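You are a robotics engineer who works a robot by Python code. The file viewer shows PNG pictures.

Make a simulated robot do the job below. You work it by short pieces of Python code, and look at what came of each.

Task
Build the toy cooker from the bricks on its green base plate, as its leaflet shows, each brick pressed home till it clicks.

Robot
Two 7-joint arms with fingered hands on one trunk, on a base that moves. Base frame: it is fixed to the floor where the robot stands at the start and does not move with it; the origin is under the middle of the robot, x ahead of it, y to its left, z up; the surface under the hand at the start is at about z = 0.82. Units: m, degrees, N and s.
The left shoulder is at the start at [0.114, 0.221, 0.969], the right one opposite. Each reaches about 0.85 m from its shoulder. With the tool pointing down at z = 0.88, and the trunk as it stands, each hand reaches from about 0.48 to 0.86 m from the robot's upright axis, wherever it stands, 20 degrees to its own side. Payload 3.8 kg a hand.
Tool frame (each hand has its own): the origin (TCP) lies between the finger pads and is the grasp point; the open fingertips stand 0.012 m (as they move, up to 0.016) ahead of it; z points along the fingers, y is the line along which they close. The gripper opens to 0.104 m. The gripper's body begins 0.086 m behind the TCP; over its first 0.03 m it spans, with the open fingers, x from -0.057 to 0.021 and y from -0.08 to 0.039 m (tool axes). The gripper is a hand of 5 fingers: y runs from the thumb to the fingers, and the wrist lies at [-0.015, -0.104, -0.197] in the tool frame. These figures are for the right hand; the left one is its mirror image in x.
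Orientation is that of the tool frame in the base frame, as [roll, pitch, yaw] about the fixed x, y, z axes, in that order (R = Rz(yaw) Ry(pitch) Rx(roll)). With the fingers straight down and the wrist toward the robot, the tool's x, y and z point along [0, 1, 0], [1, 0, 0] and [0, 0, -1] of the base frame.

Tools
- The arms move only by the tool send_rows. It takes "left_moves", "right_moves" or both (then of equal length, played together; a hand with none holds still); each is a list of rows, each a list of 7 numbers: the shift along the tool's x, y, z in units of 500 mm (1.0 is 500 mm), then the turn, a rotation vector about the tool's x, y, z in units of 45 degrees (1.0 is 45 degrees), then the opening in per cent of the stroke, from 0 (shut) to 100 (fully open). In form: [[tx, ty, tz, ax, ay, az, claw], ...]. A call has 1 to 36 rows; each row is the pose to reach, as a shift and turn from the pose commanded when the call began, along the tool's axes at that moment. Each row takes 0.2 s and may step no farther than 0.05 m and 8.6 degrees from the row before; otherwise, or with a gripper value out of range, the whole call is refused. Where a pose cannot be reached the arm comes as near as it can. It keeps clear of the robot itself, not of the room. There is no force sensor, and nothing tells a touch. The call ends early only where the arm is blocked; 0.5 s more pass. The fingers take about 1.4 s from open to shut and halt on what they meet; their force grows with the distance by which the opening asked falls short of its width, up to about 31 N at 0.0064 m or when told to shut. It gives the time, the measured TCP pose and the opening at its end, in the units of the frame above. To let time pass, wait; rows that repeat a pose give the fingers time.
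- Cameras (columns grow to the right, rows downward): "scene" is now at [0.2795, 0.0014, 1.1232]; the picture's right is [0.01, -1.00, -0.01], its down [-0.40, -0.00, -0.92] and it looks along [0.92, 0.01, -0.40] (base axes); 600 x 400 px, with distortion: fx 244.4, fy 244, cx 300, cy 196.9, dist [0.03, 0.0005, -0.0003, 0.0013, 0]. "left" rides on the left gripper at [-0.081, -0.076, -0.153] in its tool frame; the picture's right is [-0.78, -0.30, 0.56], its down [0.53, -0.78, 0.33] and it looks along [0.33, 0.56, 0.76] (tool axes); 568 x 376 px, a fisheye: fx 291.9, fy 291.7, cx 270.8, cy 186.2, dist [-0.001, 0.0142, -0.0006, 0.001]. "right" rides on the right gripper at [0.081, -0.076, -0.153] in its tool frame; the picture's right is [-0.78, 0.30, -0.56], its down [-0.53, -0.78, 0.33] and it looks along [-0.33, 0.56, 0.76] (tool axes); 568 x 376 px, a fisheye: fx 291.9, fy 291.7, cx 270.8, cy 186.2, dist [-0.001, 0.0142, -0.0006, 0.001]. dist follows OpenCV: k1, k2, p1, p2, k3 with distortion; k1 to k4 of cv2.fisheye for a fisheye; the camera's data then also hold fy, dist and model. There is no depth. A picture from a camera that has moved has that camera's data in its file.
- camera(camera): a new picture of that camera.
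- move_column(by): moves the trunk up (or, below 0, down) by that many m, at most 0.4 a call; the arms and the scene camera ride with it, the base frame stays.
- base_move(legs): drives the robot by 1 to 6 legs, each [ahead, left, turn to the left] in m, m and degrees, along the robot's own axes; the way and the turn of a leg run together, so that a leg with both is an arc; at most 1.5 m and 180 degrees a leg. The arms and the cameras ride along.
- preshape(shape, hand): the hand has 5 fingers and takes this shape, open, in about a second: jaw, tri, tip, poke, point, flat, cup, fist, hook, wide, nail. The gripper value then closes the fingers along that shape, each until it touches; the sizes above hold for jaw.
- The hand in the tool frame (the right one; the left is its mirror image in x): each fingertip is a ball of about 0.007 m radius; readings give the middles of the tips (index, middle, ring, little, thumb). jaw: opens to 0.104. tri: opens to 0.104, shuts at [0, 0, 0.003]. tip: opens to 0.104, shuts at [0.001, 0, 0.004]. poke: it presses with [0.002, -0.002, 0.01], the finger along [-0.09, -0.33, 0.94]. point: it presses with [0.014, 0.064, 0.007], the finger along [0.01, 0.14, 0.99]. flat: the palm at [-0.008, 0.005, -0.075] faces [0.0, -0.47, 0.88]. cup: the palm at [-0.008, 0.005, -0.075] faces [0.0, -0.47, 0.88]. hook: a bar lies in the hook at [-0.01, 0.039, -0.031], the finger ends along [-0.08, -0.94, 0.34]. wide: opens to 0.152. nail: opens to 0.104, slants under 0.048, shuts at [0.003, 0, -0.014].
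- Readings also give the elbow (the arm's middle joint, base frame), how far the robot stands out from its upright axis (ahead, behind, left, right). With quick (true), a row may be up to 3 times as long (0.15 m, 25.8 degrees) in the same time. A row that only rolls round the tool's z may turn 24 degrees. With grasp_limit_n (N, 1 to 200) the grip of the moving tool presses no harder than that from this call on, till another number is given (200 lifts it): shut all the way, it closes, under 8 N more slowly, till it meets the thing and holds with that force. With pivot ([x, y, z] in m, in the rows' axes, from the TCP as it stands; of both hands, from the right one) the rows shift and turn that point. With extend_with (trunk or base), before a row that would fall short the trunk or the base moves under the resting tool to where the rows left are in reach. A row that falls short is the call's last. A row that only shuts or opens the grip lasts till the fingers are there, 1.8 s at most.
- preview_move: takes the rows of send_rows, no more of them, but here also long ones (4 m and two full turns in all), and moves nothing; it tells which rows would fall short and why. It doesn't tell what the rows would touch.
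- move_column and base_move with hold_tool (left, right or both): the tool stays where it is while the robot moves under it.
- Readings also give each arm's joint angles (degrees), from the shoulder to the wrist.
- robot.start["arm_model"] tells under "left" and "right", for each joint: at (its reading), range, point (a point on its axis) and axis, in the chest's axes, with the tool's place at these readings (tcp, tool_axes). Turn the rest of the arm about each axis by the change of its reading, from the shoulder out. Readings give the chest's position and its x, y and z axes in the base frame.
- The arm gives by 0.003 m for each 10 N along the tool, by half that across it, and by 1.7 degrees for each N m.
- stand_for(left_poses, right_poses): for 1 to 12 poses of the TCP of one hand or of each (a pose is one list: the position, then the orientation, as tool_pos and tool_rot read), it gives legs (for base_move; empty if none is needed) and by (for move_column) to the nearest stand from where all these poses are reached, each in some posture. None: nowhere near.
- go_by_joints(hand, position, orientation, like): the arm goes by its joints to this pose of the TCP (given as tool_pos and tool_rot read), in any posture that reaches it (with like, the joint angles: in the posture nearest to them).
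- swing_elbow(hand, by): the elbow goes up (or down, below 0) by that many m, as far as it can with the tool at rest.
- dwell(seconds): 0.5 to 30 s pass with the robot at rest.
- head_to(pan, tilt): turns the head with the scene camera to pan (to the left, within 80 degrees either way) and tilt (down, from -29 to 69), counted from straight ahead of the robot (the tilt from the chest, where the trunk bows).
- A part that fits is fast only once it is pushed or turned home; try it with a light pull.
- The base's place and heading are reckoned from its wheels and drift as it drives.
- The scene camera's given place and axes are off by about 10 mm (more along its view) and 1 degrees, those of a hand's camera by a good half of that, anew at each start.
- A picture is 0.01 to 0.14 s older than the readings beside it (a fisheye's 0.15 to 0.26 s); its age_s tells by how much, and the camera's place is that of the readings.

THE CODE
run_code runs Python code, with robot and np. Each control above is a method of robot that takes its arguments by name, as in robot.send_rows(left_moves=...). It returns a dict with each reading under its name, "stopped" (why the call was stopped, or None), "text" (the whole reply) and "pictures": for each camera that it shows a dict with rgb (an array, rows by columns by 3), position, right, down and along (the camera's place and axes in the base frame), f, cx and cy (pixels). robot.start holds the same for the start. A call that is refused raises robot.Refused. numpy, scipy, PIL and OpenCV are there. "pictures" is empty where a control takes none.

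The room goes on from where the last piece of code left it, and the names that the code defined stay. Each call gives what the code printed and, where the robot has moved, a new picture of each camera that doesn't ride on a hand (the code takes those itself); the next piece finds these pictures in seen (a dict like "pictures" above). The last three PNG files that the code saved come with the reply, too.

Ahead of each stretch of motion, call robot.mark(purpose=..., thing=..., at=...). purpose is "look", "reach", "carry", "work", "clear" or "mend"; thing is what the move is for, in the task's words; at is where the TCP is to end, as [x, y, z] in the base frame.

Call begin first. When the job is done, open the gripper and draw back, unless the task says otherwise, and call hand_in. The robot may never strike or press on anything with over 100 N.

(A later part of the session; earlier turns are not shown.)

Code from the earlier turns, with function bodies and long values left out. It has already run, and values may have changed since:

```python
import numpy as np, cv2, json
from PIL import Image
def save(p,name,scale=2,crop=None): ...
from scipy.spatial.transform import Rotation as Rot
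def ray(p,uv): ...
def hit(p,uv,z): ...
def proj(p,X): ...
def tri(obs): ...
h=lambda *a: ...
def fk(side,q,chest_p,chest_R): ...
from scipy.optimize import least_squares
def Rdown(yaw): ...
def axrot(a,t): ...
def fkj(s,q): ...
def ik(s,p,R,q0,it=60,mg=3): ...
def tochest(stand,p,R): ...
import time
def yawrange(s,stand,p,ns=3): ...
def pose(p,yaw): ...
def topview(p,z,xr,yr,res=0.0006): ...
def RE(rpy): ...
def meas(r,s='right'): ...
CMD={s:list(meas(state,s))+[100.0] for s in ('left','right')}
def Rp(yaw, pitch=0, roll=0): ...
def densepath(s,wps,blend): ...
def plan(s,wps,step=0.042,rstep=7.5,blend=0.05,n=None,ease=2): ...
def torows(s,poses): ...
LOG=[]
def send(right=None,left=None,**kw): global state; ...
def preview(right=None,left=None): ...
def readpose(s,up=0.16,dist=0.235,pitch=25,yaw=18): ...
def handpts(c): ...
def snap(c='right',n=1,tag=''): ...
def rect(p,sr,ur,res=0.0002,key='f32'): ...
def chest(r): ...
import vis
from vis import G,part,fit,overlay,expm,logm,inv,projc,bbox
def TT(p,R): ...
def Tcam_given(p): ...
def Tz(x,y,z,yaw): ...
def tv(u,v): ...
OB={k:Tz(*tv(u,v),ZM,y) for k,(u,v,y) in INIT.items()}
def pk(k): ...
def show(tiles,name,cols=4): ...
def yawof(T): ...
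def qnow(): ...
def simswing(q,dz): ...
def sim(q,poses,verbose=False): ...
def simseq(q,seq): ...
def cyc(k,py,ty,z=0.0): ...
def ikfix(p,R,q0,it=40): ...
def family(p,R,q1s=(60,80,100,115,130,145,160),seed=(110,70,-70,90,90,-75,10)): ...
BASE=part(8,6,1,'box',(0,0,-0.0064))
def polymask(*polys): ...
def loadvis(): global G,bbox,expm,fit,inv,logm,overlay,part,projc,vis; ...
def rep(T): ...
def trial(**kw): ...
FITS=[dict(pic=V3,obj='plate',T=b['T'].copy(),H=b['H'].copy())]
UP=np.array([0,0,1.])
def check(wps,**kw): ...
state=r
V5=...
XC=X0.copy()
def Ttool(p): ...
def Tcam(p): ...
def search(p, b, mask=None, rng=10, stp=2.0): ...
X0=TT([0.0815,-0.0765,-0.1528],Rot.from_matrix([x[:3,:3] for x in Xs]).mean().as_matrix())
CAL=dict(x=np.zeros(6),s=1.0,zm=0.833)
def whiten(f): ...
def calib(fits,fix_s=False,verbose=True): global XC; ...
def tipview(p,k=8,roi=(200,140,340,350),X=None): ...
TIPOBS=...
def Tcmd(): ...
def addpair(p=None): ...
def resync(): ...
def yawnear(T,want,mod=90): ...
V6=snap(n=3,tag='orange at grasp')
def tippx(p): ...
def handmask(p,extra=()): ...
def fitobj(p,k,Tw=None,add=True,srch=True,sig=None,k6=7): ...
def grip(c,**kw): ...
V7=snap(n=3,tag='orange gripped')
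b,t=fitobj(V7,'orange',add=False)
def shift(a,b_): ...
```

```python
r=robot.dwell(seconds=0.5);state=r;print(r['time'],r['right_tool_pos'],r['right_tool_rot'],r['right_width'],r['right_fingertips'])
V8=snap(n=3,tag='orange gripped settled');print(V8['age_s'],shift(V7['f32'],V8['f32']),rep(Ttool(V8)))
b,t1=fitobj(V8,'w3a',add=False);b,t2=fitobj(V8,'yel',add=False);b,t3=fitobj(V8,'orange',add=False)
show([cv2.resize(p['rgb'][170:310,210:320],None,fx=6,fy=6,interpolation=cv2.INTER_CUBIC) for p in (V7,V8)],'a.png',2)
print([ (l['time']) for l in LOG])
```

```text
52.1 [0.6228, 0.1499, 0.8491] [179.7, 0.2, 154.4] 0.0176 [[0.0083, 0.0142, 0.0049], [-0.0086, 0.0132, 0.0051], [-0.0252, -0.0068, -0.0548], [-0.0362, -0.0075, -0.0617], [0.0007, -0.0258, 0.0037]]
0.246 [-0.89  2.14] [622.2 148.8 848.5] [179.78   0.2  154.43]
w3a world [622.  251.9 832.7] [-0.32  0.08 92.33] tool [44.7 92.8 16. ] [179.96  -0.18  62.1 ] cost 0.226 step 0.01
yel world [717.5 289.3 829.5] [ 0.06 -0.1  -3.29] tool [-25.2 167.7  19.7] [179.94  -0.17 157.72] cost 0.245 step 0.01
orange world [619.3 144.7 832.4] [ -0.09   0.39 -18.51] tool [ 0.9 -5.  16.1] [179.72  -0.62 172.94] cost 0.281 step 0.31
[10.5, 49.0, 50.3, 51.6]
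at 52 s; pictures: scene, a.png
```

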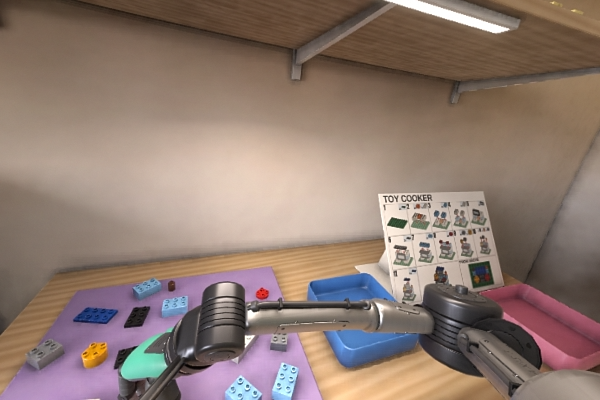

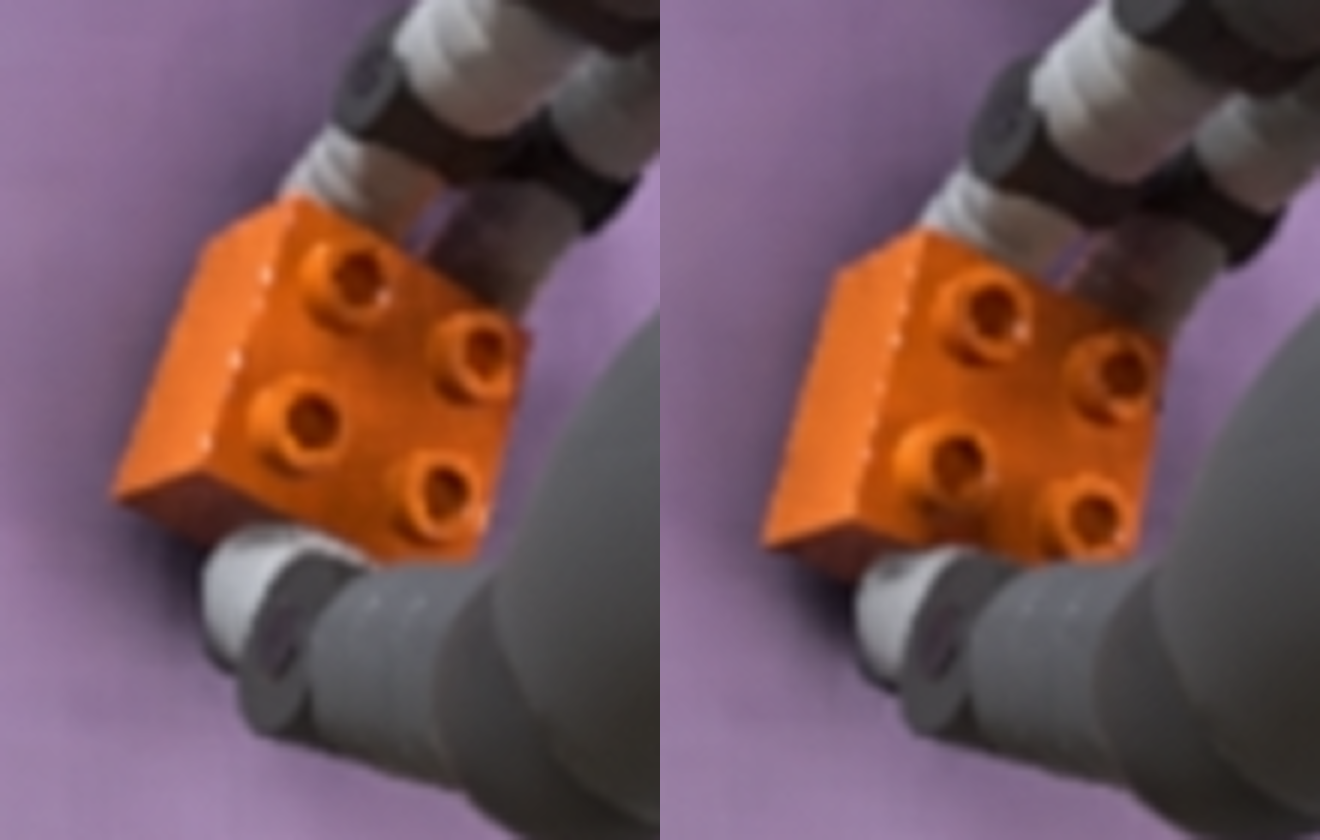

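```python
V5['loose']=V6['loose']=True
for k in ('w3a','yel'): b,_=fitobj(V8,k,Tw=Tz(*OB[k][:2,3],0.8325,yawof(OB[k])))
import inspect
def calib(fits,fix_s=True,verbose=True):
    global XC
    objs=sorted({f['obj'] for f in fits});pics=[]
    for f in fits:
        if not any(f['pic'] is p for p in pics):pics.append(f['pic'])
    pi=[[i for i,p in enumerate(pics) if p is f['pic']][0] for f in fits];oi=[objs.index(f['obj']) for f in fits];Wt=[whiten(f) for f in fits];TL_=[Ttool(p) for p in pics]
    x0=np.r_[CAL['x'],CAL['s'],CAL['zm'],np.zeros(6*len(pics))]
    for k in objs:
        f=[f for f in fits if f['obj']==k][-1];T=Tcam(f['pic'])@f['T'];x0=np.r_[x0,T[:3,3],yawof(T)]
    n0=8+6*len(pics);isplate=[k.startswith('plate') for k in objs];ip=[i for i in range(len(objs)) if isplate[i]]
    sg=np.concatenate([[0.001,0.001,0.008]+[0.003]*3 if p.get('loose') else [0.0007]*3+[0.0025]*3 for p in pics])
    def res(x):
        X=X0@expm(x[:6]);s=x[6];out=[x[:3]/0.005,x[3:6]/0.011,[(s-1)/(1e-5 if fix_s else 0.02)]]
        Tc=[TL_[i]@expm(x[8+6*i:14+6*i])@X for i in range(len(pics))]
        out.append(x[8:n0]/sg)
        O=[Tz(*x[n0+4*j:n0+4*j+4]) for j in range(len(objs))]
        out.append([(x[n0+4*j+2]-(x[n0+4*ip[0]+2] if isplate[j] else x[7]))/0.0002 for j in range(len(objs))])
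        for f,a,b_,W in zip(fits,pi,oi,Wt):
            T=f['T'].copy();T[:3,3]*=s;e=W@logm(inv(T)@inv(Tc[a])@O[b_]);n=np.linalg.norm(e);out.append(e*np.sqrt(np.log1p((n/4)**2)/max((n/4)**2,1e-12)))
        for p,pt,uv in TIPOBS: out.append((projc(p,(inv(X)@np.r_[pt,1])[:3])[0]-uv)/1.8)
        return np.concatenate(out)
    so=least_squares(res,x0,x_scale=np.r_[[0.001]*n0,[0.001,0.001,0.001,0.3]*len(objs)],max_nfev=10);x=so.x;sd=np.sqrt(np.diag(np.linalg.inv(so.jac.T@so.jac)))
    CAL.update(x=x[:6],s=x[6],zm=x[7]);XC=X0@expm(x[:6])
    if verbose:
        print('X',rep(XC),'d',np.round(x[:6]*1000,1),'sd',np.round(sd[:6]*1000,1),'scale %.4f +- %.4f'%(x[6],sd[6]),'zm %.4f +- %.4f'%(x[7],sd[7]),'chi2 %.0f n %d'%(2*so.cost,len(so.fun)-len(x)))
    return {k:Tz(*x[n0+4*j:n0+4*j+4]) for j,k in enumerate(objs)},[x[8+6*i:14+6*i] for i in range(len(pics))]
for fs in (False,True):
    O_,dp=calib(FITS,fix_s=fs);print(rep(O_['plate']),rep(O_['orange']));print(np.round(np.array(dp)*1000,1))
ZM=CAL['zm'];OB.update({k:v for k,v in O_.items() if k!='plate'});PLT=O_['plate']
```

```text
w3a world [622.  251.9 832.7] [-0.32  0.08 92.33] tool [44.7 92.8 16. ] [179.96  -0.18  62.1 ] cost 0.225 step 0.01
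yel world [717.4 289.2 829.6] [ 0.09 -0.05 -3.05] tool [-25.2 167.7  19.6] [179.97  -0.22 157.48] cost 0.246 step 0.05
X [  74.2  -76.6 -148.1] [ 23.93  33.2  159.11] d [  3.    5.5   5.9   5.  -11.3   3.1] sd [0.6 0.9 1.7 4.  2.9 4.2] scale 0.9861 +- 0.0063 zm 0.8345 +- 0.0021 chi2 53 n 116
[ 756.  -467.   833.5] [  0.     0.   -73.17] [619.8 147.6 834.5] [  0.     0.   -25.52]
[[ 0.1 -0.1  0.  -0.6  0.3 -0.1]
 [-0.1  0.1 -0.  -1.5 -0.7  0.1]
 [ 0.4 -0.  -0.3 -0.7  1.4 -0.8]
 [ 1.   0.2 -2.   3.   0.3  0.8]
 [-0.8 -0.6 -4.7 -0.2 -0.9  0.3]
 [-0.4 -0.   0.3  0.4  0.2  0.2]]
X [  74.7  -76.1 -148. ] [ 23.94  33.23 159.42] d [ 2.7  5.   6.2  2.3 -9.1  7.1] sd [0.6 0.9 1.7 3.8 2.7 3.8] scale 1.0000 +- 0.0000 zm 0.8317 +- 0.0017 chi2 58 n 116
[ 757.3 -467.3  829.5] [  0.     0.   -73.47] [621.  148.3 831.8] [  0.     0.   -25.81]
[[ 0.1 -0.2  0.1 -0.4  0.4 -0.1]
 [-0.1  0.2 -0.1 -1.7 -0.9  0.1]
 [ 0.1  0.2 -0.5 -1.6  1.2  0.5]
 [ 1.2  0.3 -2.3  3.5  0.6  0.9]
 [-0.6 -0.6 -4.3 -0.2 -0.9  0. ]
 [-0.2 -0.1  0.6  0.8  0.2 -0.3]]
at 52 s; pictures: none, as the robot has not moved
```

```python
def tgt(c0,c1,r0,r1,z): return np.array([((c0+c1)/2-3.5)*G['P'],((r0+r1)/2-2.5)*G['P'],z*G['hp']])
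def hold(ps,n=2): return ps+[ps[-1]]*n
def toolfor(Tw,Tin,yaw,sym=90):
    best=None
    for a in np.arange(0,360,sym):
        T=Tw@Tz(0,0,0,a)@inv(Tin);d=Rot.from_matrix(T[:3,:3]@Rdown(yaw).T).magnitude()
        if best is None or d<best[0]:best=(d,T,a)
    return best[1],best[2]
def wp(T,c=None,dz=0): return (T[:3,3]+dz*UP,T[:3,:3],c)
bh,_=fitobj(V8,'orange',Tw=Tz(0.6193,0.1447,0.8324,-18.5),add=False)
HT=bh['T'].copy()   # camera <- held brick
Tin=XC@HT;Tin=Tz(0,0,0,0)@Tin
TG=Tz(*tgt(3,4,3,4,0),0)
Th,sa=toolfor(PLT@TG,Tin,17);print(rep(Th),sa)
p0=CMD['right'][0]
ps=hold(plan('right',[(p0+0.09*UP,CMD['right'][1],0),((0.76,-0.12,0.96),Rdown(35),0),wp(Th,0,0.09),wp(Th,0,0.025)],blend=0.07))
print(sim(qnow(),ps)[1],len(ps))
robot.mark(purpose='carry',thing='the orange 2x2 brick',at=[float(x) for x in Th[:3,3]])
r=send(ps);V9=snap(n=3,tag='orange over plate');addpair();addpair(V9);save(V9,'a.png',2);print(V9['tips'])
```

```text
orange world [618.7 144.7 833.1] [  0.07   0.52 -18.68] tool [ 1.4 -5.2 15.3] [179.88  -0.75 173.11] cost 0.283 step 0.01
[ 778.  -463.   844.9] [179.79   0.73  99.64] 0
bad 0 minelbow 1.008 margin 10 end elbow [ 0.36  -0.486  1.157] q [ 80 127 -87 104 103 -36  -9] 23
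right t 57.2 pos [ 0.778  -0.465   0.8714] err mm [ 0.  -2.   1.5] rot err [ 0.01  0.11 -0.14] w 0.01 elbow [0.3572, -0.4859, 1.152] q [81.9, 126.7, -87.8, 104.0, 102.8, -37.5, -8.7]
[[ 0.0102  0.0085  0.0031]
 [-0.007   0.0148  0.0055]
 [-0.0252 -0.0036 -0.066 ]
 [-0.0368 -0.0047 -0.0703]
 [-0.0114 -0.0215  0.0024]]
at 57 s; pictures: scene, a.png
```

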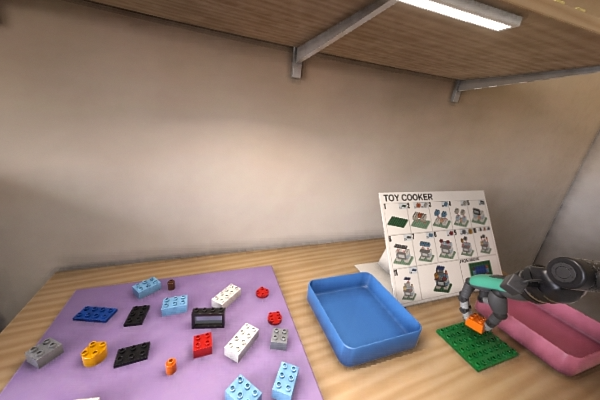

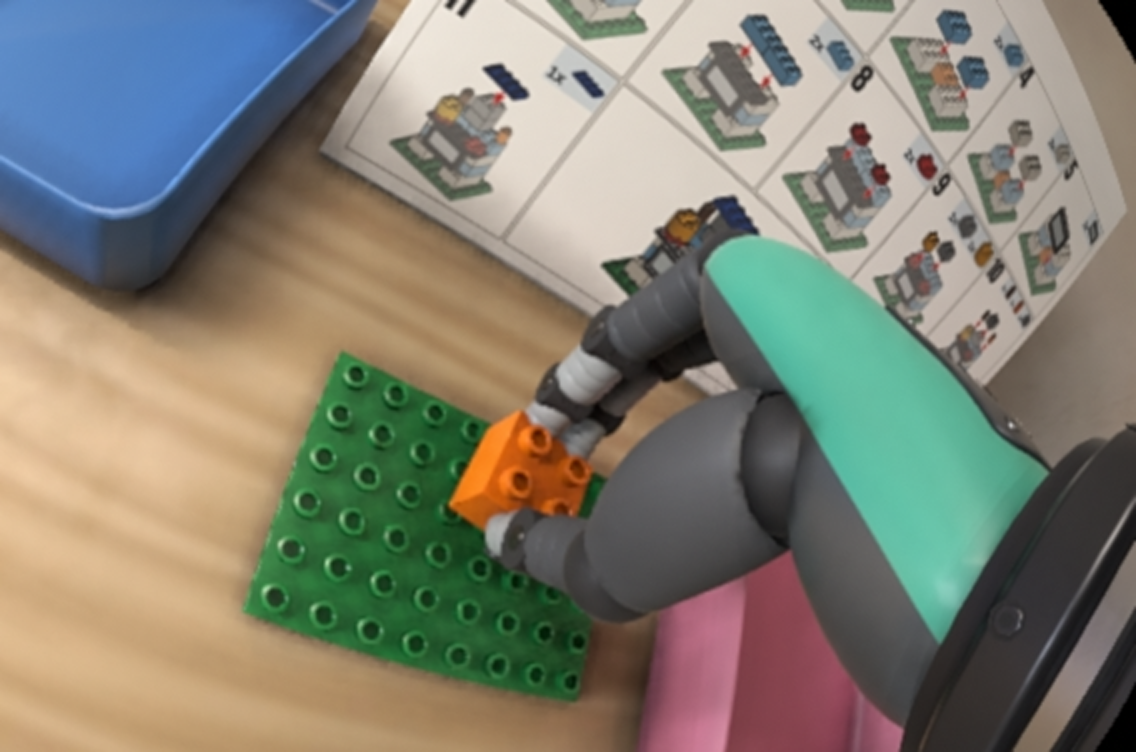

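```python
BUILD=[BASE]
def heldmask(p,b):
    m=np.zeros((376,568),np.uint8);m2=m.copy();t=tippx(p)
    I=lambda a:(int(round(a[0])),int(round(a[1])))
    def cap(m,a,b_,r): cv2.line(m,I(a),I(b_),1,int(2*r))
    cv2.fillPoly(m,[np.array([(350,112),(380,112),(450,148),(568,205),(568,376),(445,376),(395,275),(345,304),(318,322),(288,302),(288,262),(294,243),(308,222),(330,203),(345,165)],np.int32)],1)
    cap(m2,t[0],t[0]+(12,-18),13);cap(m2,t[0]+(12,-18),t[0]+(32,-48),16);cap(m2,t[0]+(32,-48),(355,132),17)
    if p['tips'][1][2]>-0.02: cap(m2,t[1]+(0,-2),t[1]+(14,-20),12);cap(m2,t[1]+(14,-20),(345,170),15)
    cap(m,t[4]+(0,2),t[4]+(3,2),14);cap(m,t[4]+(8,7),t[4]+(22,8),17);cap(m,t[4]+(22,8),(305,t[4][1]*0.6+118),22)
    if b is not None:
        roi=bbox(p,b['T'],b['parts'],3);lab=vis.render(p,[b],roi)[1][1::3,1::3];s=np.zeros_like(m);s[roi[1]:roi[3],roi[0]:roi[2]]=lab>0
        m2[cv2.erode(s,np.ones((3,3),np.uint8))>0]=0
    m|=m2;m[:,:2]=1;m[:2]=1;m[-2:]=1
    return m>0
def fitheld(p,k,T0,others=(),sig=None,sched=(2.5,2.5,1.5,1.5,1.5,0,0,0,0,0,0),extra=None):
    b=dict(T=T0.copy(),parts=pk(k),sig=sig or [0.004]*3+[0.15]*3)
    for part_ in (sched[:len(sched)//2],sched[len(sched)//2:]):
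        mk=heldmask(p,b)
        if extra is not None: mk|=extra
        o=fit(p,[b]+[dict(x,free=False) for x in others],mk,sched=part_,margin=6)
    print('held',k,'tool',rep(XC@b['T']),'cost %.3f'%o['cost'],'sd',np.round(np.sqrt(np.diag(b['C']))*1000,2),'step',np.round(b['step']*1000,2))
    return b,o,mk
def fitbuild(p,Tw,held=None,sched=(2.5,1.5,1.5,0,0,0,0,0),sig=None,parts=None,extra=None):
    b=dict(T=inv(Tcam(p))@Tw,parts=parts or BUILD,sig=sig or [0.005]*3+[0.006,0.006,0.05]);mk=heldmask(p,None)
    if extra is not None: mk|=extra
    if held is not None:
        roi=bbox(p,held['T'],held['parts'],3);lab=vis.render(p,[held],roi)[1][1::3,1::3];s=np.zeros(mk.shape,np.uint8);s[roi[1]:roi[3],roi[0]:roi[2]]=lab>0
        mk|=cv2.dilate(s,np.ones((7,7),np.uint8))>0
    o=fit(p,[b],mk,sched=sched,margin=7)
    print('build world',rep(Tcam(p)@b['T']),'cost %.3f'%o['cost'],'sd',np.round(np.sqrt(np.diag(b['C']))*1000,2),'step',np.round(b['step']*1000,2))
    return b,o,mk
bp,o1,mk1=fitbuild(V9,PLT,dict(T=HT,parts=pk('orange')))
bh,o2,mk2=fitheld(V9,'orange',HT,[bp])
Image.fromarray(overlay(V9,[bp,bh],o1['roi'],6,mk2,1.3)[1]).save('a.png')
im,ov=overlay(V9,[bp,bh],o2['roi'],8,mk2,1.2);show([im,ov],'b.png')
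print('rel',rep(inv(bp['T']@TG)@bh['T']))
```

```text
build world [ 757.3 -468.   829.9] [ -0.35  -0.17 -73.51] cost 0.322 sd [0.05 0.04 0.1  2.35 2.11 0.65] step [-0.   -0.    0.02  0.13 -0.29  0.04]
held orange tool [ 3.2 -8.3 12.2] [ 172.59   -3.24 -175.59] cost 0.896 sd [ 0.34  0.56  0.73 14.57 10.55  9.57] step [  0.03   0.19  -0.12  -5.4   -4.75 -16.5 ]
rel [-1.2 -4.4 28.9] [ -7.06   2.8  -11.3 ]
at 57 s; pictures: a.png, b.png
```

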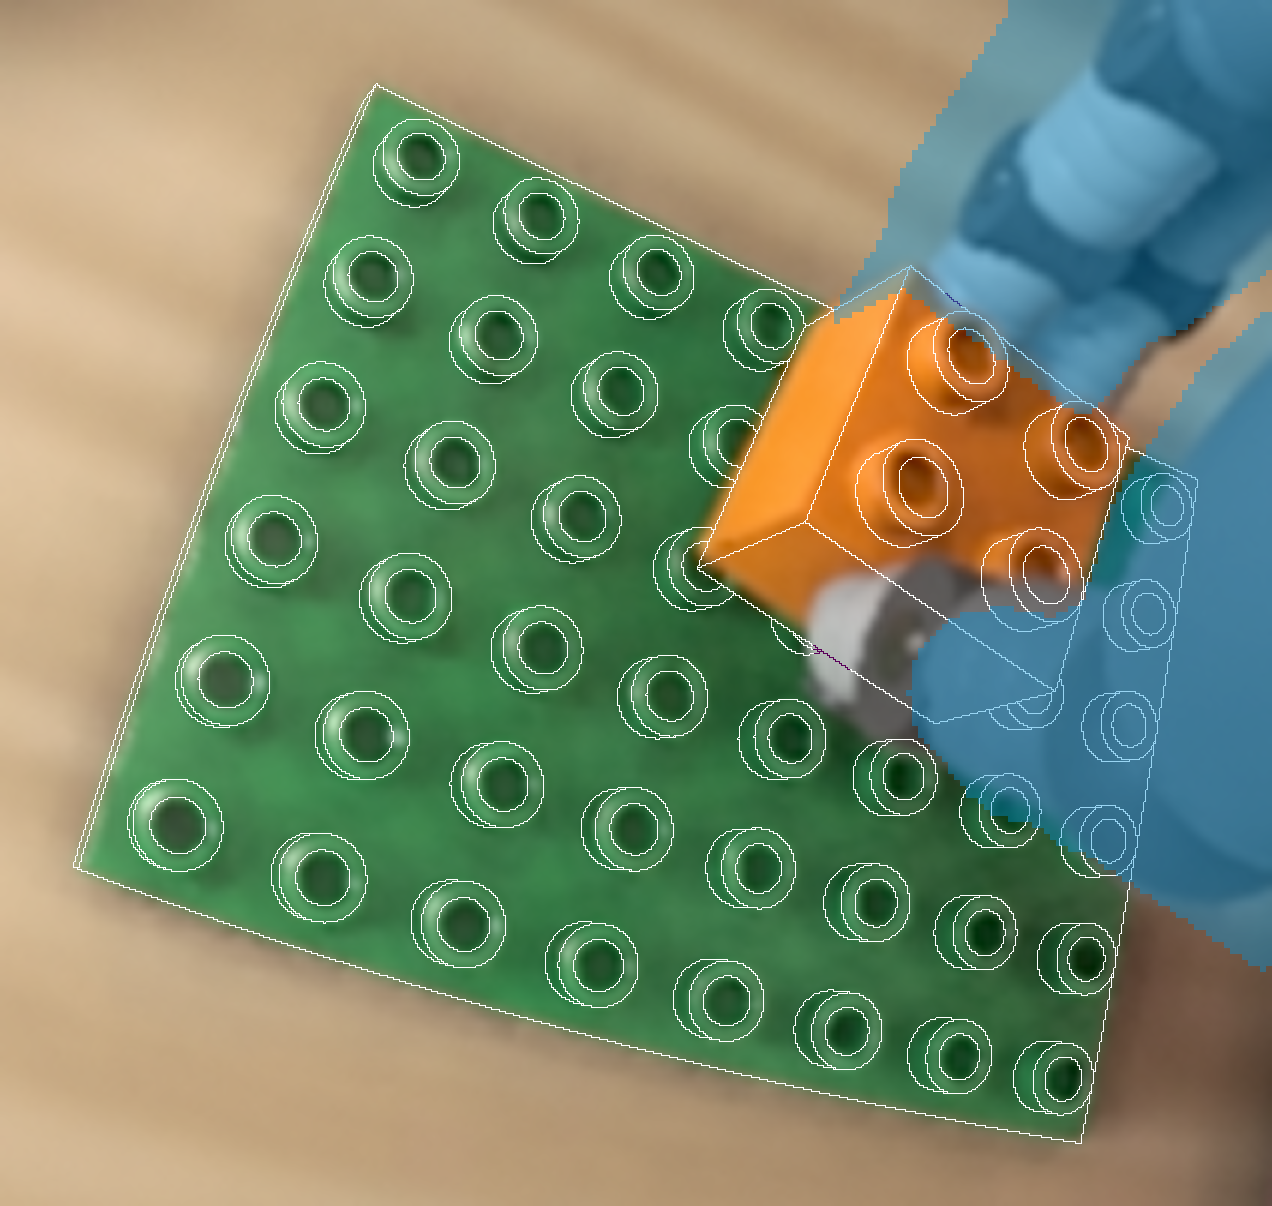

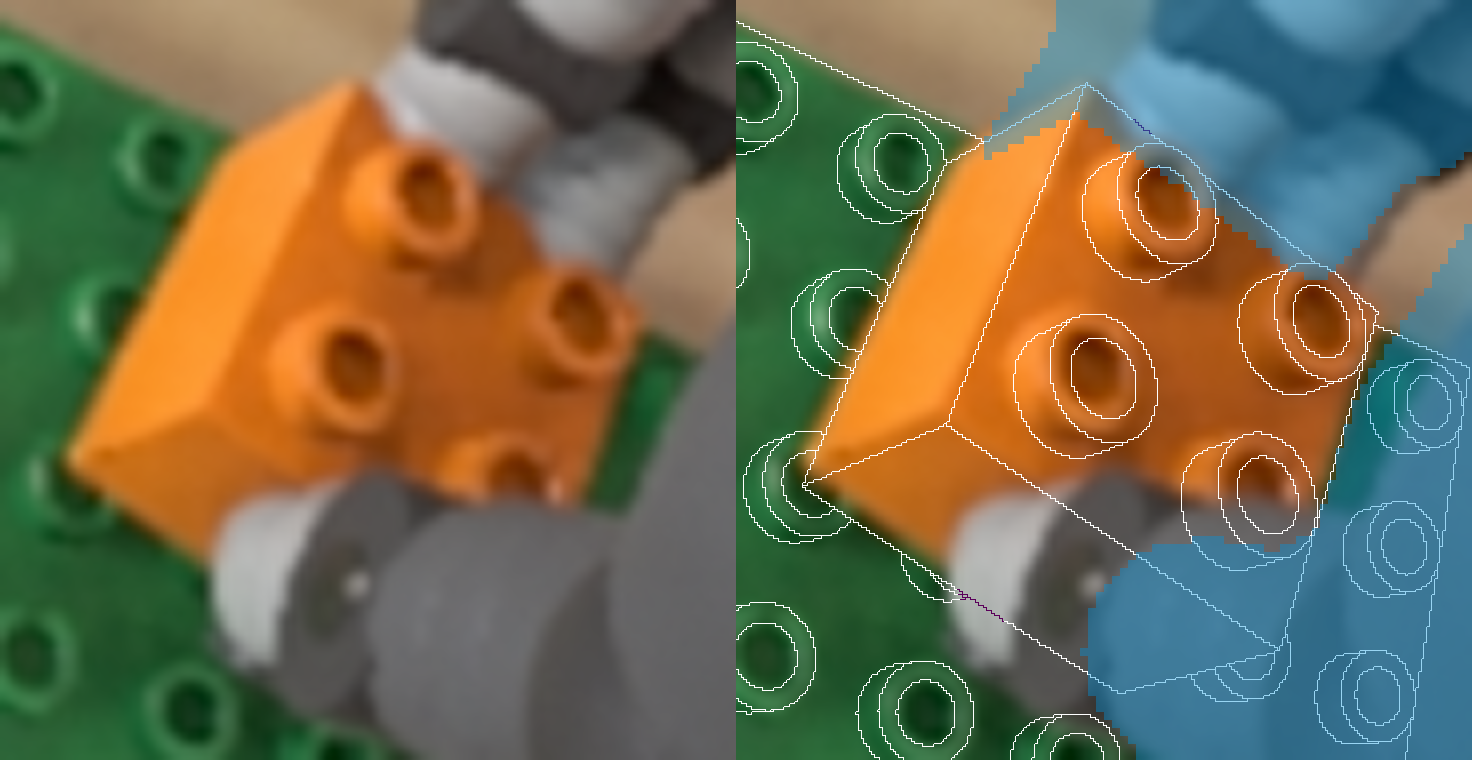

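```python
def settips(p,thumb=None,index=None,middle=None):
    t=tippx(p) if 'tpx' not in p else p['tpx']
    for i,v in ((4,thumb),(0,index),(1,middle)):
        if v is not None:t[i]=v
    p['tpx']=t
_tippx=tippx
def tippx(p): return p['tpx'].copy() if 'tpx' in p else _tippx(p)
settips(V9,thumb=(255,266),index=(268,218),middle=(287,230))
def greymask(p,thr=0.22):
    im=cv2.GaussianBlur(p['f32'],(0,0),0.7);s=(im.max(2)-im.min(2))/(im.max(2)+8)
    return cv2.dilate((s<thr).astype(np.uint8),np.ones((5,5),np.uint8))>0
bh,o2,mk2=fitheld(V9,'orange',bh['T'],[bp],sig=[0.008]*3+[0.3]*3,extra=greymask(V9),sched=(2.5,1.5,1.5,1.5,1.5,0,0,0,0,0,0,0,0,0))
im,ov=overlay(V9,[bp,bh],o2['roi'],8,mk2,1.2);show([im,ov],'b.png')
print('rel',rep(inv(bp['T']@TG)@bh['T']))
```

```text
held orange tool [ 2.7 -6.6 13.7] [ 174.81   -2.21 -173.83] cost 0.340 sd [0.14 0.25 0.34 6.28 4.61 3.8 ] step [-0.   -0.    0.01  0.17 -0.11  0.07]
rel [-0.5 -2.7 27.5] [ -4.82   1.78 -13.07]
at 57 s; pictures: b.png
```

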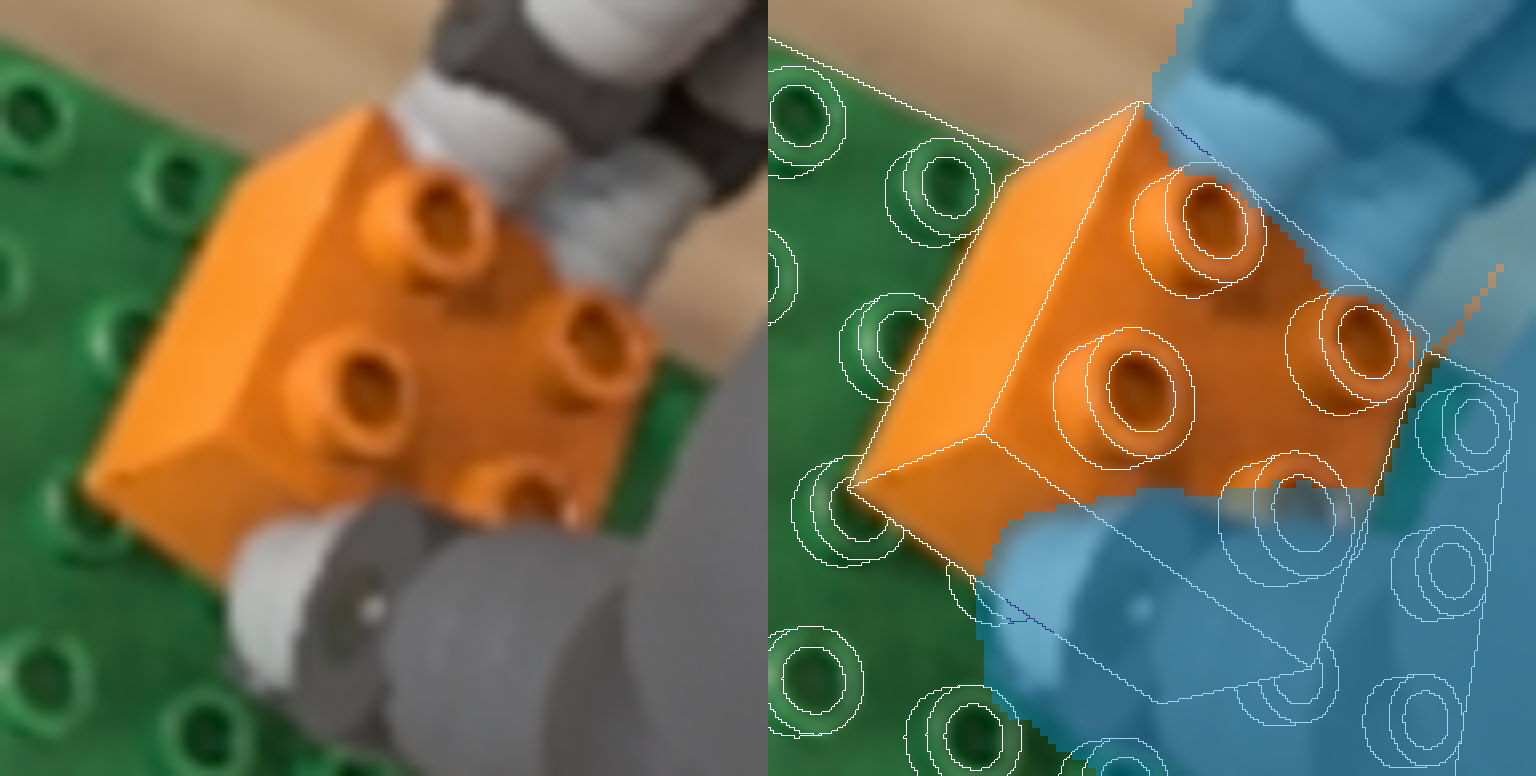

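```python
FITS.append(dict(pic=V9,obj='plate',T=bp['T'].copy(),H=bp['H'].copy()))
Tin=XC@bh['T']
print('tips in brick frame',np.round((np.array([[0,-0.026,0.003],[0.008,0.013,0.005],[-0.009,0.015,0.005]])-Tin[:3,3])@Tin[:3,:3]*1000,1))
def goal(bp,bh,TG,off=(0,0,0)):
    # commanded tool pose that brings the held brick to its place (+off in plate axes)
    return Tcmd()@XC@bp['T']@TT(off,np.eye(3))@TG@inv(bh['T'])@inv(XC)
Tg=goal(bp,bh,TG,(0,0,0.008));print(rep(Tcmd()),rep(Tg))
r=send(hold(plan('right',[wp(Tg,0,0.008),wp(Tg,0)],step=0.01,rstep=4,blend=0.005)))
V10=snap(n=3,tag='orange near');print(V10['tips']);settips(V10,thumb=(255,266),index=(268,218),middle=(287,230))
bp,o1,mk1=fitbuild(V10,Tcam(V9)@bp['T'],bh,sched=(1.5,1.5,0,0,0,0))
bh,o2,mk2=fitheld(V10,'orange',bh['T'],[bp],extra=greymask(V10),sched=(1.5,1.5,0,0,0,0,0,0))
im,ov=overlay(V10,[bp,bh],o2['roi'],8,mk2,1.2);show([im,ov],'b.png')
print('rel',rep(inv(bp['T']@TG)@bh['T']))
```

```text
tips in brick frame [[  4.4 -19.9   9.1]
 [ -7.7  18.1  10.1]
 [  9.   21.8  11. ]]
[ 778.  -463.   869.9] [179.79   0.73  99.64] [ 779.6 -461.1  851. ] [175.24   2.98 112.51]
right t 59.5 pos [ 0.7781 -0.4608  0.8516] err mm [-1.5  0.3  0.6] rot err [-0.09 -0.09 -0.01] w 0.0119 elbow [0.3519, -0.4882, 1.121] q [92.4, 126.6, -96.7, 101.0, 112.7, -36.8, -34.5]
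[[ 0.0097  0.0107  0.0043]
 [-0.0087  0.0129  0.0039]
 [-0.0252 -0.0036 -0.066 ]
 [-0.0368 -0.0047 -0.0703]
 [ 0.0001 -0.0241  0.003 ]]
build world [ 756.2 -467.5  830.6] [ -0.19  -0.2  -73.62] cost 0.279 sd [0.03 0.04 0.07 1.52 1.37 0.51] step [-0.    0.    0.    0.   -0.01  0.01]
held orange tool [ 1.3 -7.1 14.1] [175.3    0.23 175.6 ] cost 0.355 sd [0.21 0.37 0.49 7.61 5.95 4.44] step [-0.05 -0.07  0.07 -1.16 -3.96 -0.06]
rel [0.9 0.5 7.3] [-0.03 -3.49 10.52]
at 60 s; pictures: scene, b.png
```

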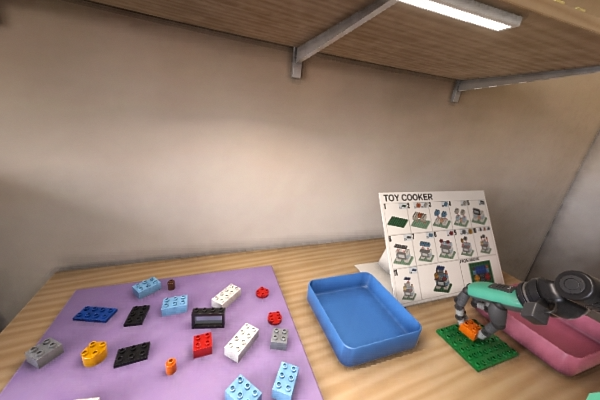

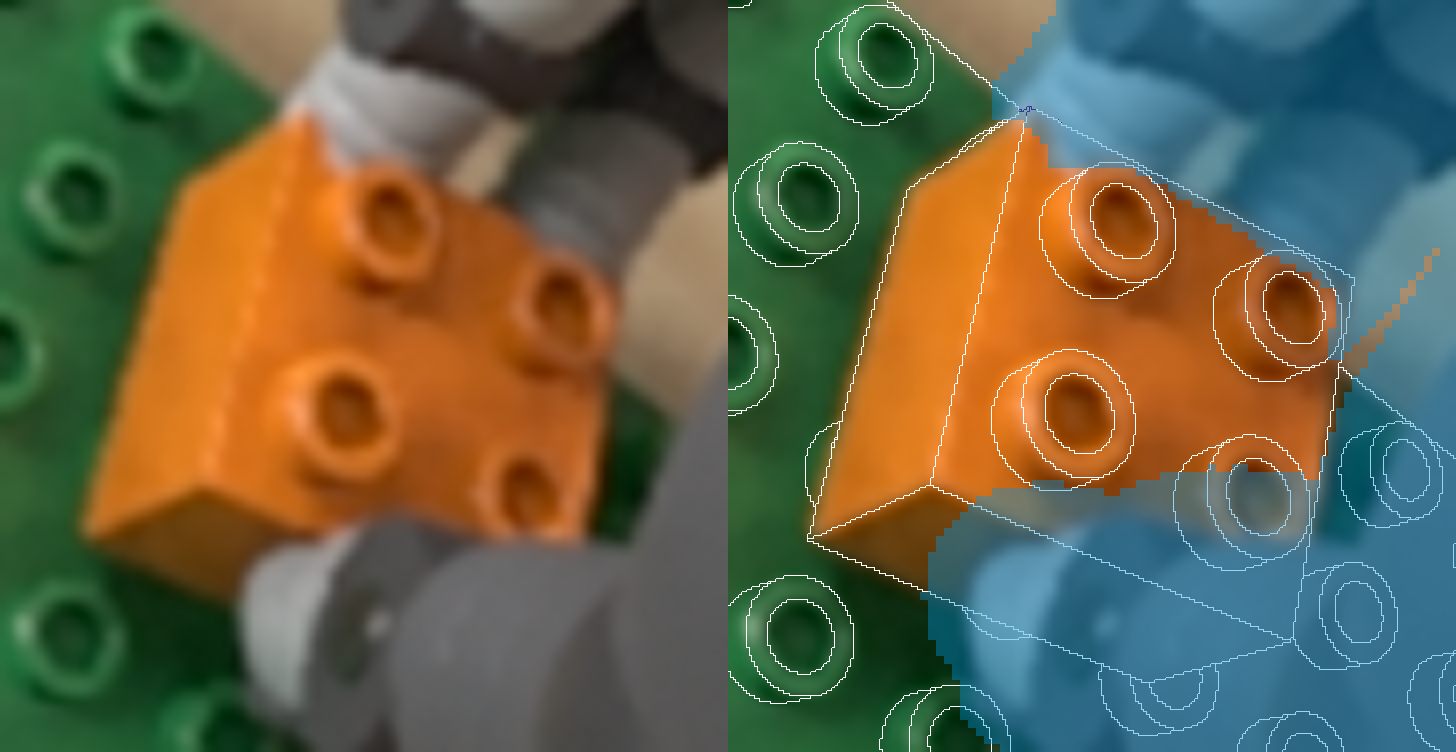

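```python
robot.mark(purpose='mend',thing='the orange 2x2 brick, which wobbles in the full grip',at=[float(x) for x in CMD['right'][0]])
cur=(CMD['right'][0].copy(),CMD['right'][1].copy(),0)
tiles=[]
for i in range(3):
    r=send([cur]*(4 if i==0 else 3),grasp_limit_n=8)
    V=snap(n=2,tag='orange eased');print(V['tips'][[0,1,4]].tolist());settips(V,thumb=(254,268),index=(268,216),middle=(287,228))
    bh,o2,mk2=fitheld(V,'orange',bh['T'],[bp],extra=greymask(V),sched=(2.5,2.5,1.5,1.5,0,0,0,0,0,0))
    tiles.append(overlay(V,[bp,bh],o2['roi'],5,mk2,1.2)[1])
show(tiles,'a.png',3)
```

```text
right t 60.7 pos [ 0.7781 -0.4608  0.8516] err mm [-1.5  0.3  0.6] rot err [-0.09 -0.09 -0.01] w 0.0145 elbow [0.3519, -0.4882, 1.121] q [92.4, 126.6, -96.7, 101.0, 112.7, -36.8, -34.5]
[[0.0098, 0.0116, 0.0044], [-0.0087, 0.0129, 0.0039], [0.0015, -0.0248, 0.0038]]
held orange tool [ 3.7 -7.7 14.2] [ 176.22    0.45 -176.55] cost 0.332 sd [0.15 0.32 0.38 7.27 5.27 3.53] step [ 0.    0.   -0.01 -0.01  0.07 -0.1 ]
right t 61.4 pos [ 0.7781 -0.4608  0.8516] err mm [-1.5  0.3  0.6] rot err [-0.09 -0.09 -0.01] w 0.0151 elbow [0.3519, -0.4882, 1.121] q [92.4, 126.6, -96.7, 101.0, 112.7, -36.8, -34.5]
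[[0.0098, 0.0116, 0.0044], [-0.0087, 0.0129, 0.0039], [0.0015, -0.0252, 0.0044]]
held orange tool [ 3.1 -7.5 14.4] [ 176.57   -0.   -177.92] cost 0.322 sd [0.16 0.32 0.39 7.01 5.13 3.51] step [ 0.   -0.    0.01  0.07 -0.19 -0.03]
right t 62.1 pos [ 0.7781 -0.4607  0.8516] err mm [-1.5  0.4  0.6] rot err [-0.09 -0.09 -0.01] w 0.0151 elbow [0.3519, -0.4882, 1.121] q [92.4, 126.6, -96.7, 101.0, 112.7, -36.8, -34.5]
[[0.0098, 0.0116, 0.0044], [-0.0087, 0.0129, 0.0039], [0.0015, -0.0252, 0.0044]]
held orange tool [ 3.  -7.5 14.4] [ 176.62   -0.17 -178.41] cost 0.352 sd [0.17 0.33 0.4  7.18 5.27 3.65] step [-0.01 -0.01  0.01 -0.23 -0.09  0.15]
at 62 s; pictures: scene, a.png
```

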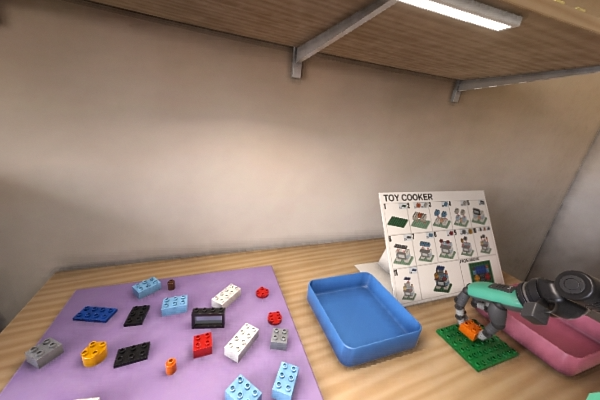

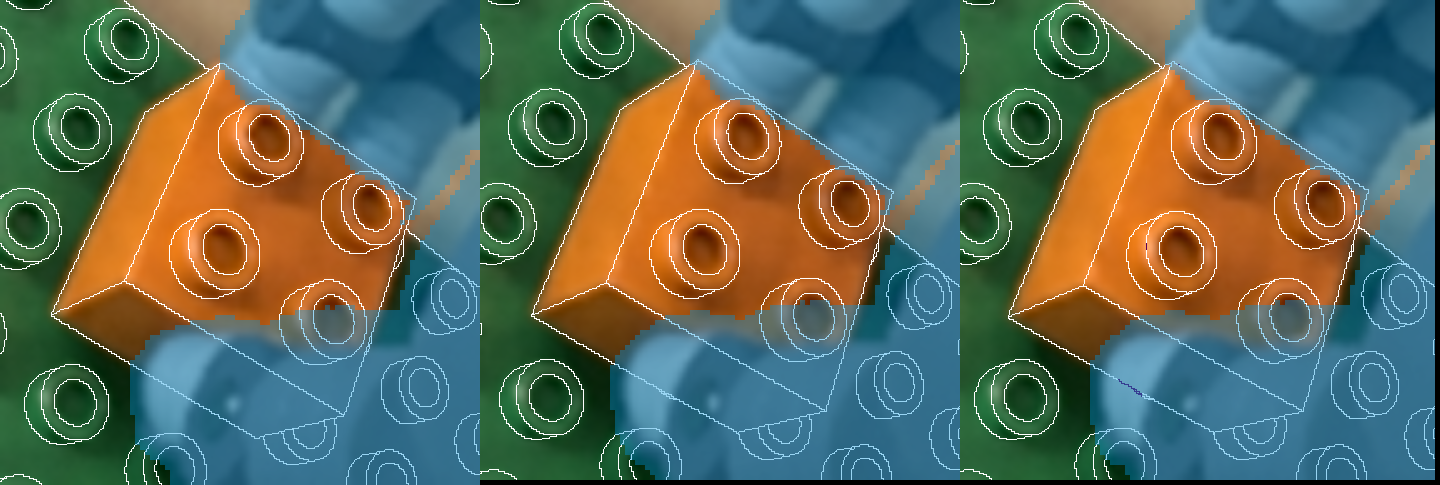

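```python
print('rel',rep(inv(bp['T']@TG)@bh['T']))
Tg=goal(bp,bh,TG,(0,0,0.0025));print(rep(Tcmd()),rep(Tg))
robot.mark(purpose='carry',thing='the orange 2x2 brick',at=[float(x) for x in Tg[:3,3]])
Tw=Tcam(V)@bp['T']
r=send(hold([(Tg[:3,3]+dz*UP,Tg[:3,:3],0) for dz in (0.0045,0.004,0.002,0)]))
def measure(tag,k,Tw,bh,tips=None,grey=True,k8=8,sched=(1.5,1.5,1.5,0,0,0,0,0)):
    V=snap(n=3,tag=tag)
    if tips:settips(V,*tips)
    bp,o1,mk1=fitbuild(V,Tw,bh,sched=(1.5,1.5,0,0,0,0))
    bh,o2,mk2=fitheld(V,k,bh['T'],[bp],extra=greymask(V) if grey else None,sched=sched)
    im,ov=overlay(V,[bp,bh],o2['roi'],k8,mk2,1.2);show([im,ov],'b.png')
    print('REL',rep(inv(bp['T']@TG)@bh['T']));return V,bp,bh
TIPS=((254,268),(268,216),(287,228))
V,bp,bh=measure('orange touch','orange',Tw,bh,TIPS)
```

```text
rel [-0.7 -0.1  6.9] [ 1.6  -2.58  4.58]
[ 779.6 -461.1  851. ] [175.24   2.98 112.51] [ 780.5 -462.8  846.3] [176.76   0.37 107.93]
right t 63.4 pos [ 0.7797 -0.4636  0.8473] err mm [-0.8 -0.8  1. ] rot err [ 0.06  0.06 -0.23] w 0.0157 elbow [0.3569, -0.4879, 1.1277] q [89.7, 125.5, -95.8, 100.3, 111.7, -36.1, -27.3]
build world [ 756.9 -467.1  829.4] [ -0.32  -0.21 -73.7 ] cost 0.320 sd [0.04 0.04 0.07 1.75 1.63 0.56] step [ 0.    0.   -0.    0.01 -0.01 -0.  ]
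held orange tool [ 2.9 -7.4 14.1] [ 176.46   -0.59 -178.95] cost 0.322 sd [0.16 0.3  0.37 7.2  5.39 3.65] step [-0.    0.01 -0.    0.29 -0.12  0.38]
REL [0.2 0.2 3.3] [-0.05  0.51  0.46]
at 63 s; pictures: scene, b.png
```

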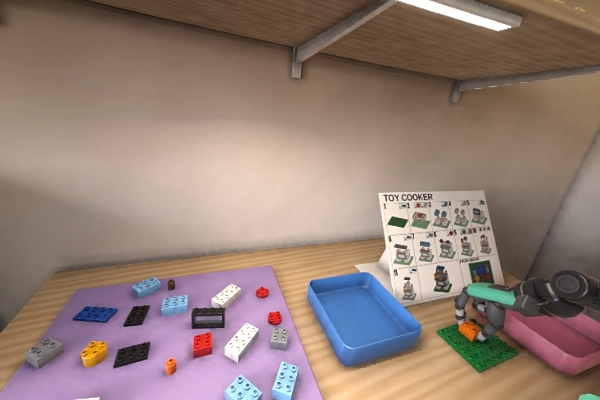

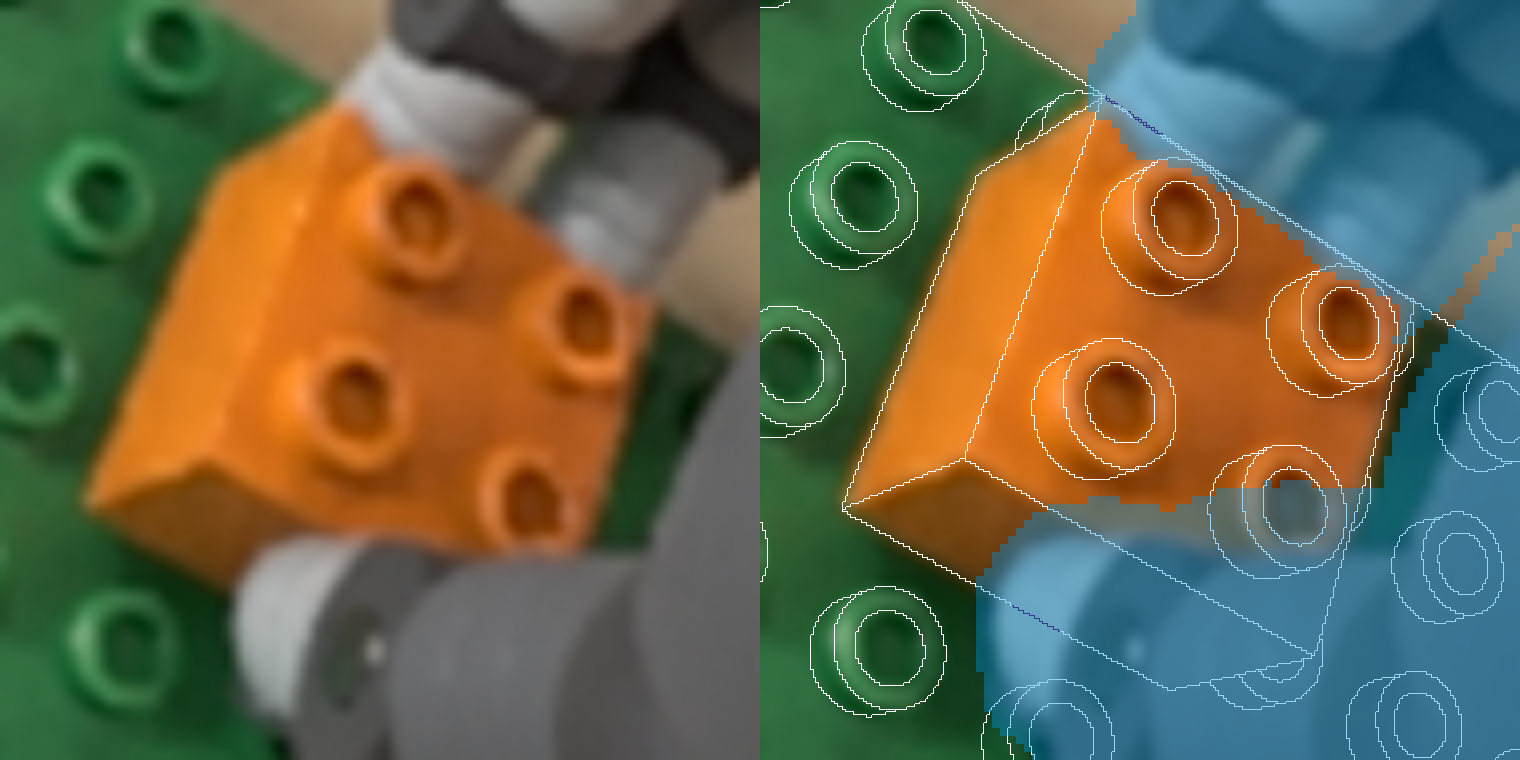

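```python
def down(dz,n=2,c=None,h=2,**kw):
    p,R,c0=CMD['right'];c=c0 if c is None else c
    return send(hold([(p-UP*dz*(i+1)/n,R,c) for i in range(n)],h),**kw)
robot.mark(purpose='work',thing='press the orange 2x2 brick home',at=[float(x) for x in CMD['right'][0]-0.004*UP])
Tw=Tcam(V)@bp['T']
r=down(0.004)
V,bp,bh=measure('orange press1','orange',Tw,bh,TIPS);print(V['tips'][[0,1,4]].tolist())
```

```text
right t 64.3 pos [ 0.7792 -0.4637  0.8471] err mm [-1.3 -0.9  4.8] rot err [ 0.03 -0.16 -0.23] w 0.0156 elbow [0.3569, -0.4879, 1.1277] q [89.7, 125.4, -96.1, 100.2, 111.7, -35.7, -27.4]
build world [ 756.6 -466.3  830.8] [ -0.42  -0.13 -72.03] cost 0.305 sd [0.04 0.04 0.07 1.75 1.64 0.56] step [ 0.   -0.    0.    0.03 -0.02 -0.02]
held orange tool [ 2.4 -7.4 13.6] [176.57  -0.59 179.14] cost 0.326 sd [0.17 0.31 0.38 7.08 5.37 3.76] step [ 0.01  0.02 -0.03  0.01  0.15  0.12]
REL [0.3 0.3 2.9] [0.26 0.34 0.6 ]
[[0.0098, 0.0116, 0.0044], [-0.0086, 0.0127, 0.0042], [-0.0009, -0.0255, 0.0034]]
at 64 s; pictures: scene, b.png
```

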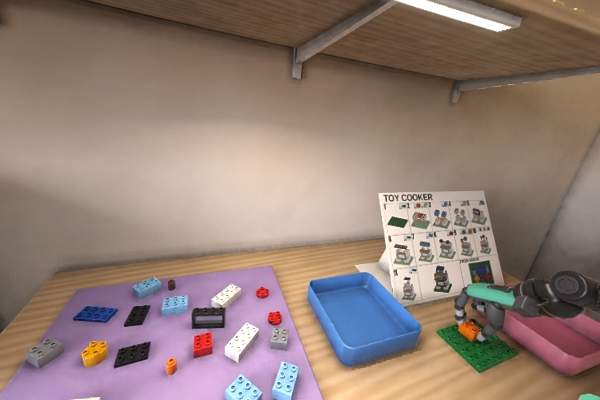

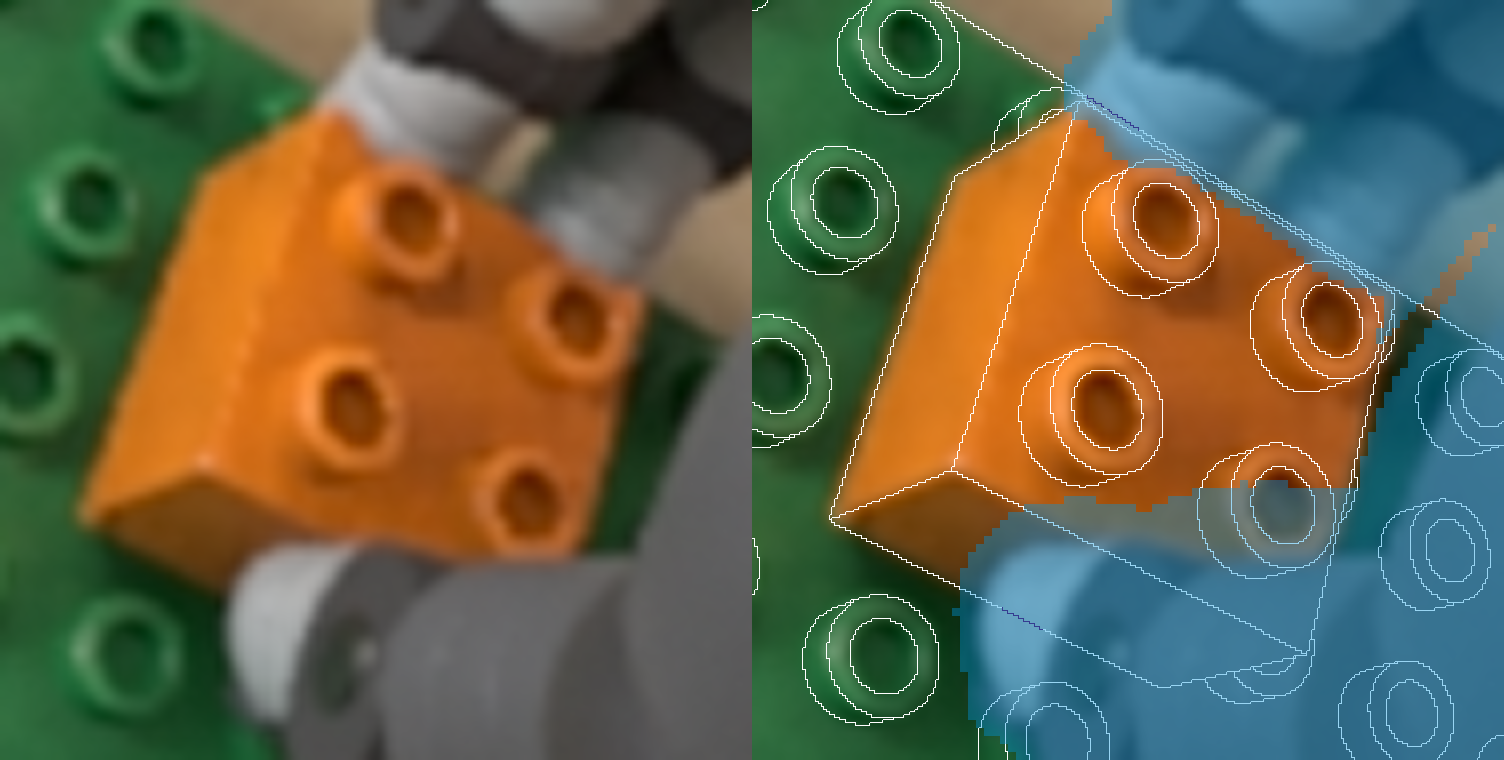

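```python
Tw=Tcam(V)@bp['T']
r=down(0.005)
V,bp,bh=measure('orange press2','orange',Tw,bh,TIPS);print(V['tips'][[0,1,4]].tolist())
```

```text
right t 65.2 pos [ 0.781 -0.462  0.844] err mm [0.5 0.8 6.7] rot err [-0.07 -0.19 -0.33] w 0.0156 elbow [0.3586, -0.4864, 1.1262] q [89.7, 125.1, -96.5, 99.8, 111.7, -35.4, -27.5]
build world [ 756.8 -468.1  829.4] [ -0.37  -0.24 -72.  ] cost 0.273 sd [0.03 0.04 0.07 1.61 1.52 0.53] step [ 0.01  0.01 -0.    0.5  -0.62 -0.01]
held orange tool [ 3.  -7.8 12.7] [176.65  -3.29 179.81] cost 0.290 sd [0.2  0.33 0.4  7.33 5.6  4.07] step [-0.    0.   -0.    0.19 -0.32 -0.06]
REL [ 0.1 -0.   1.6] [0.28 3.02 0.09]
[[0.0098, 0.0116, 0.0044], [-0.0086, 0.0127, 0.0042], [-0.0009, -0.0255, 0.0034]]
at 65 s; pictures: scene, b.png
```

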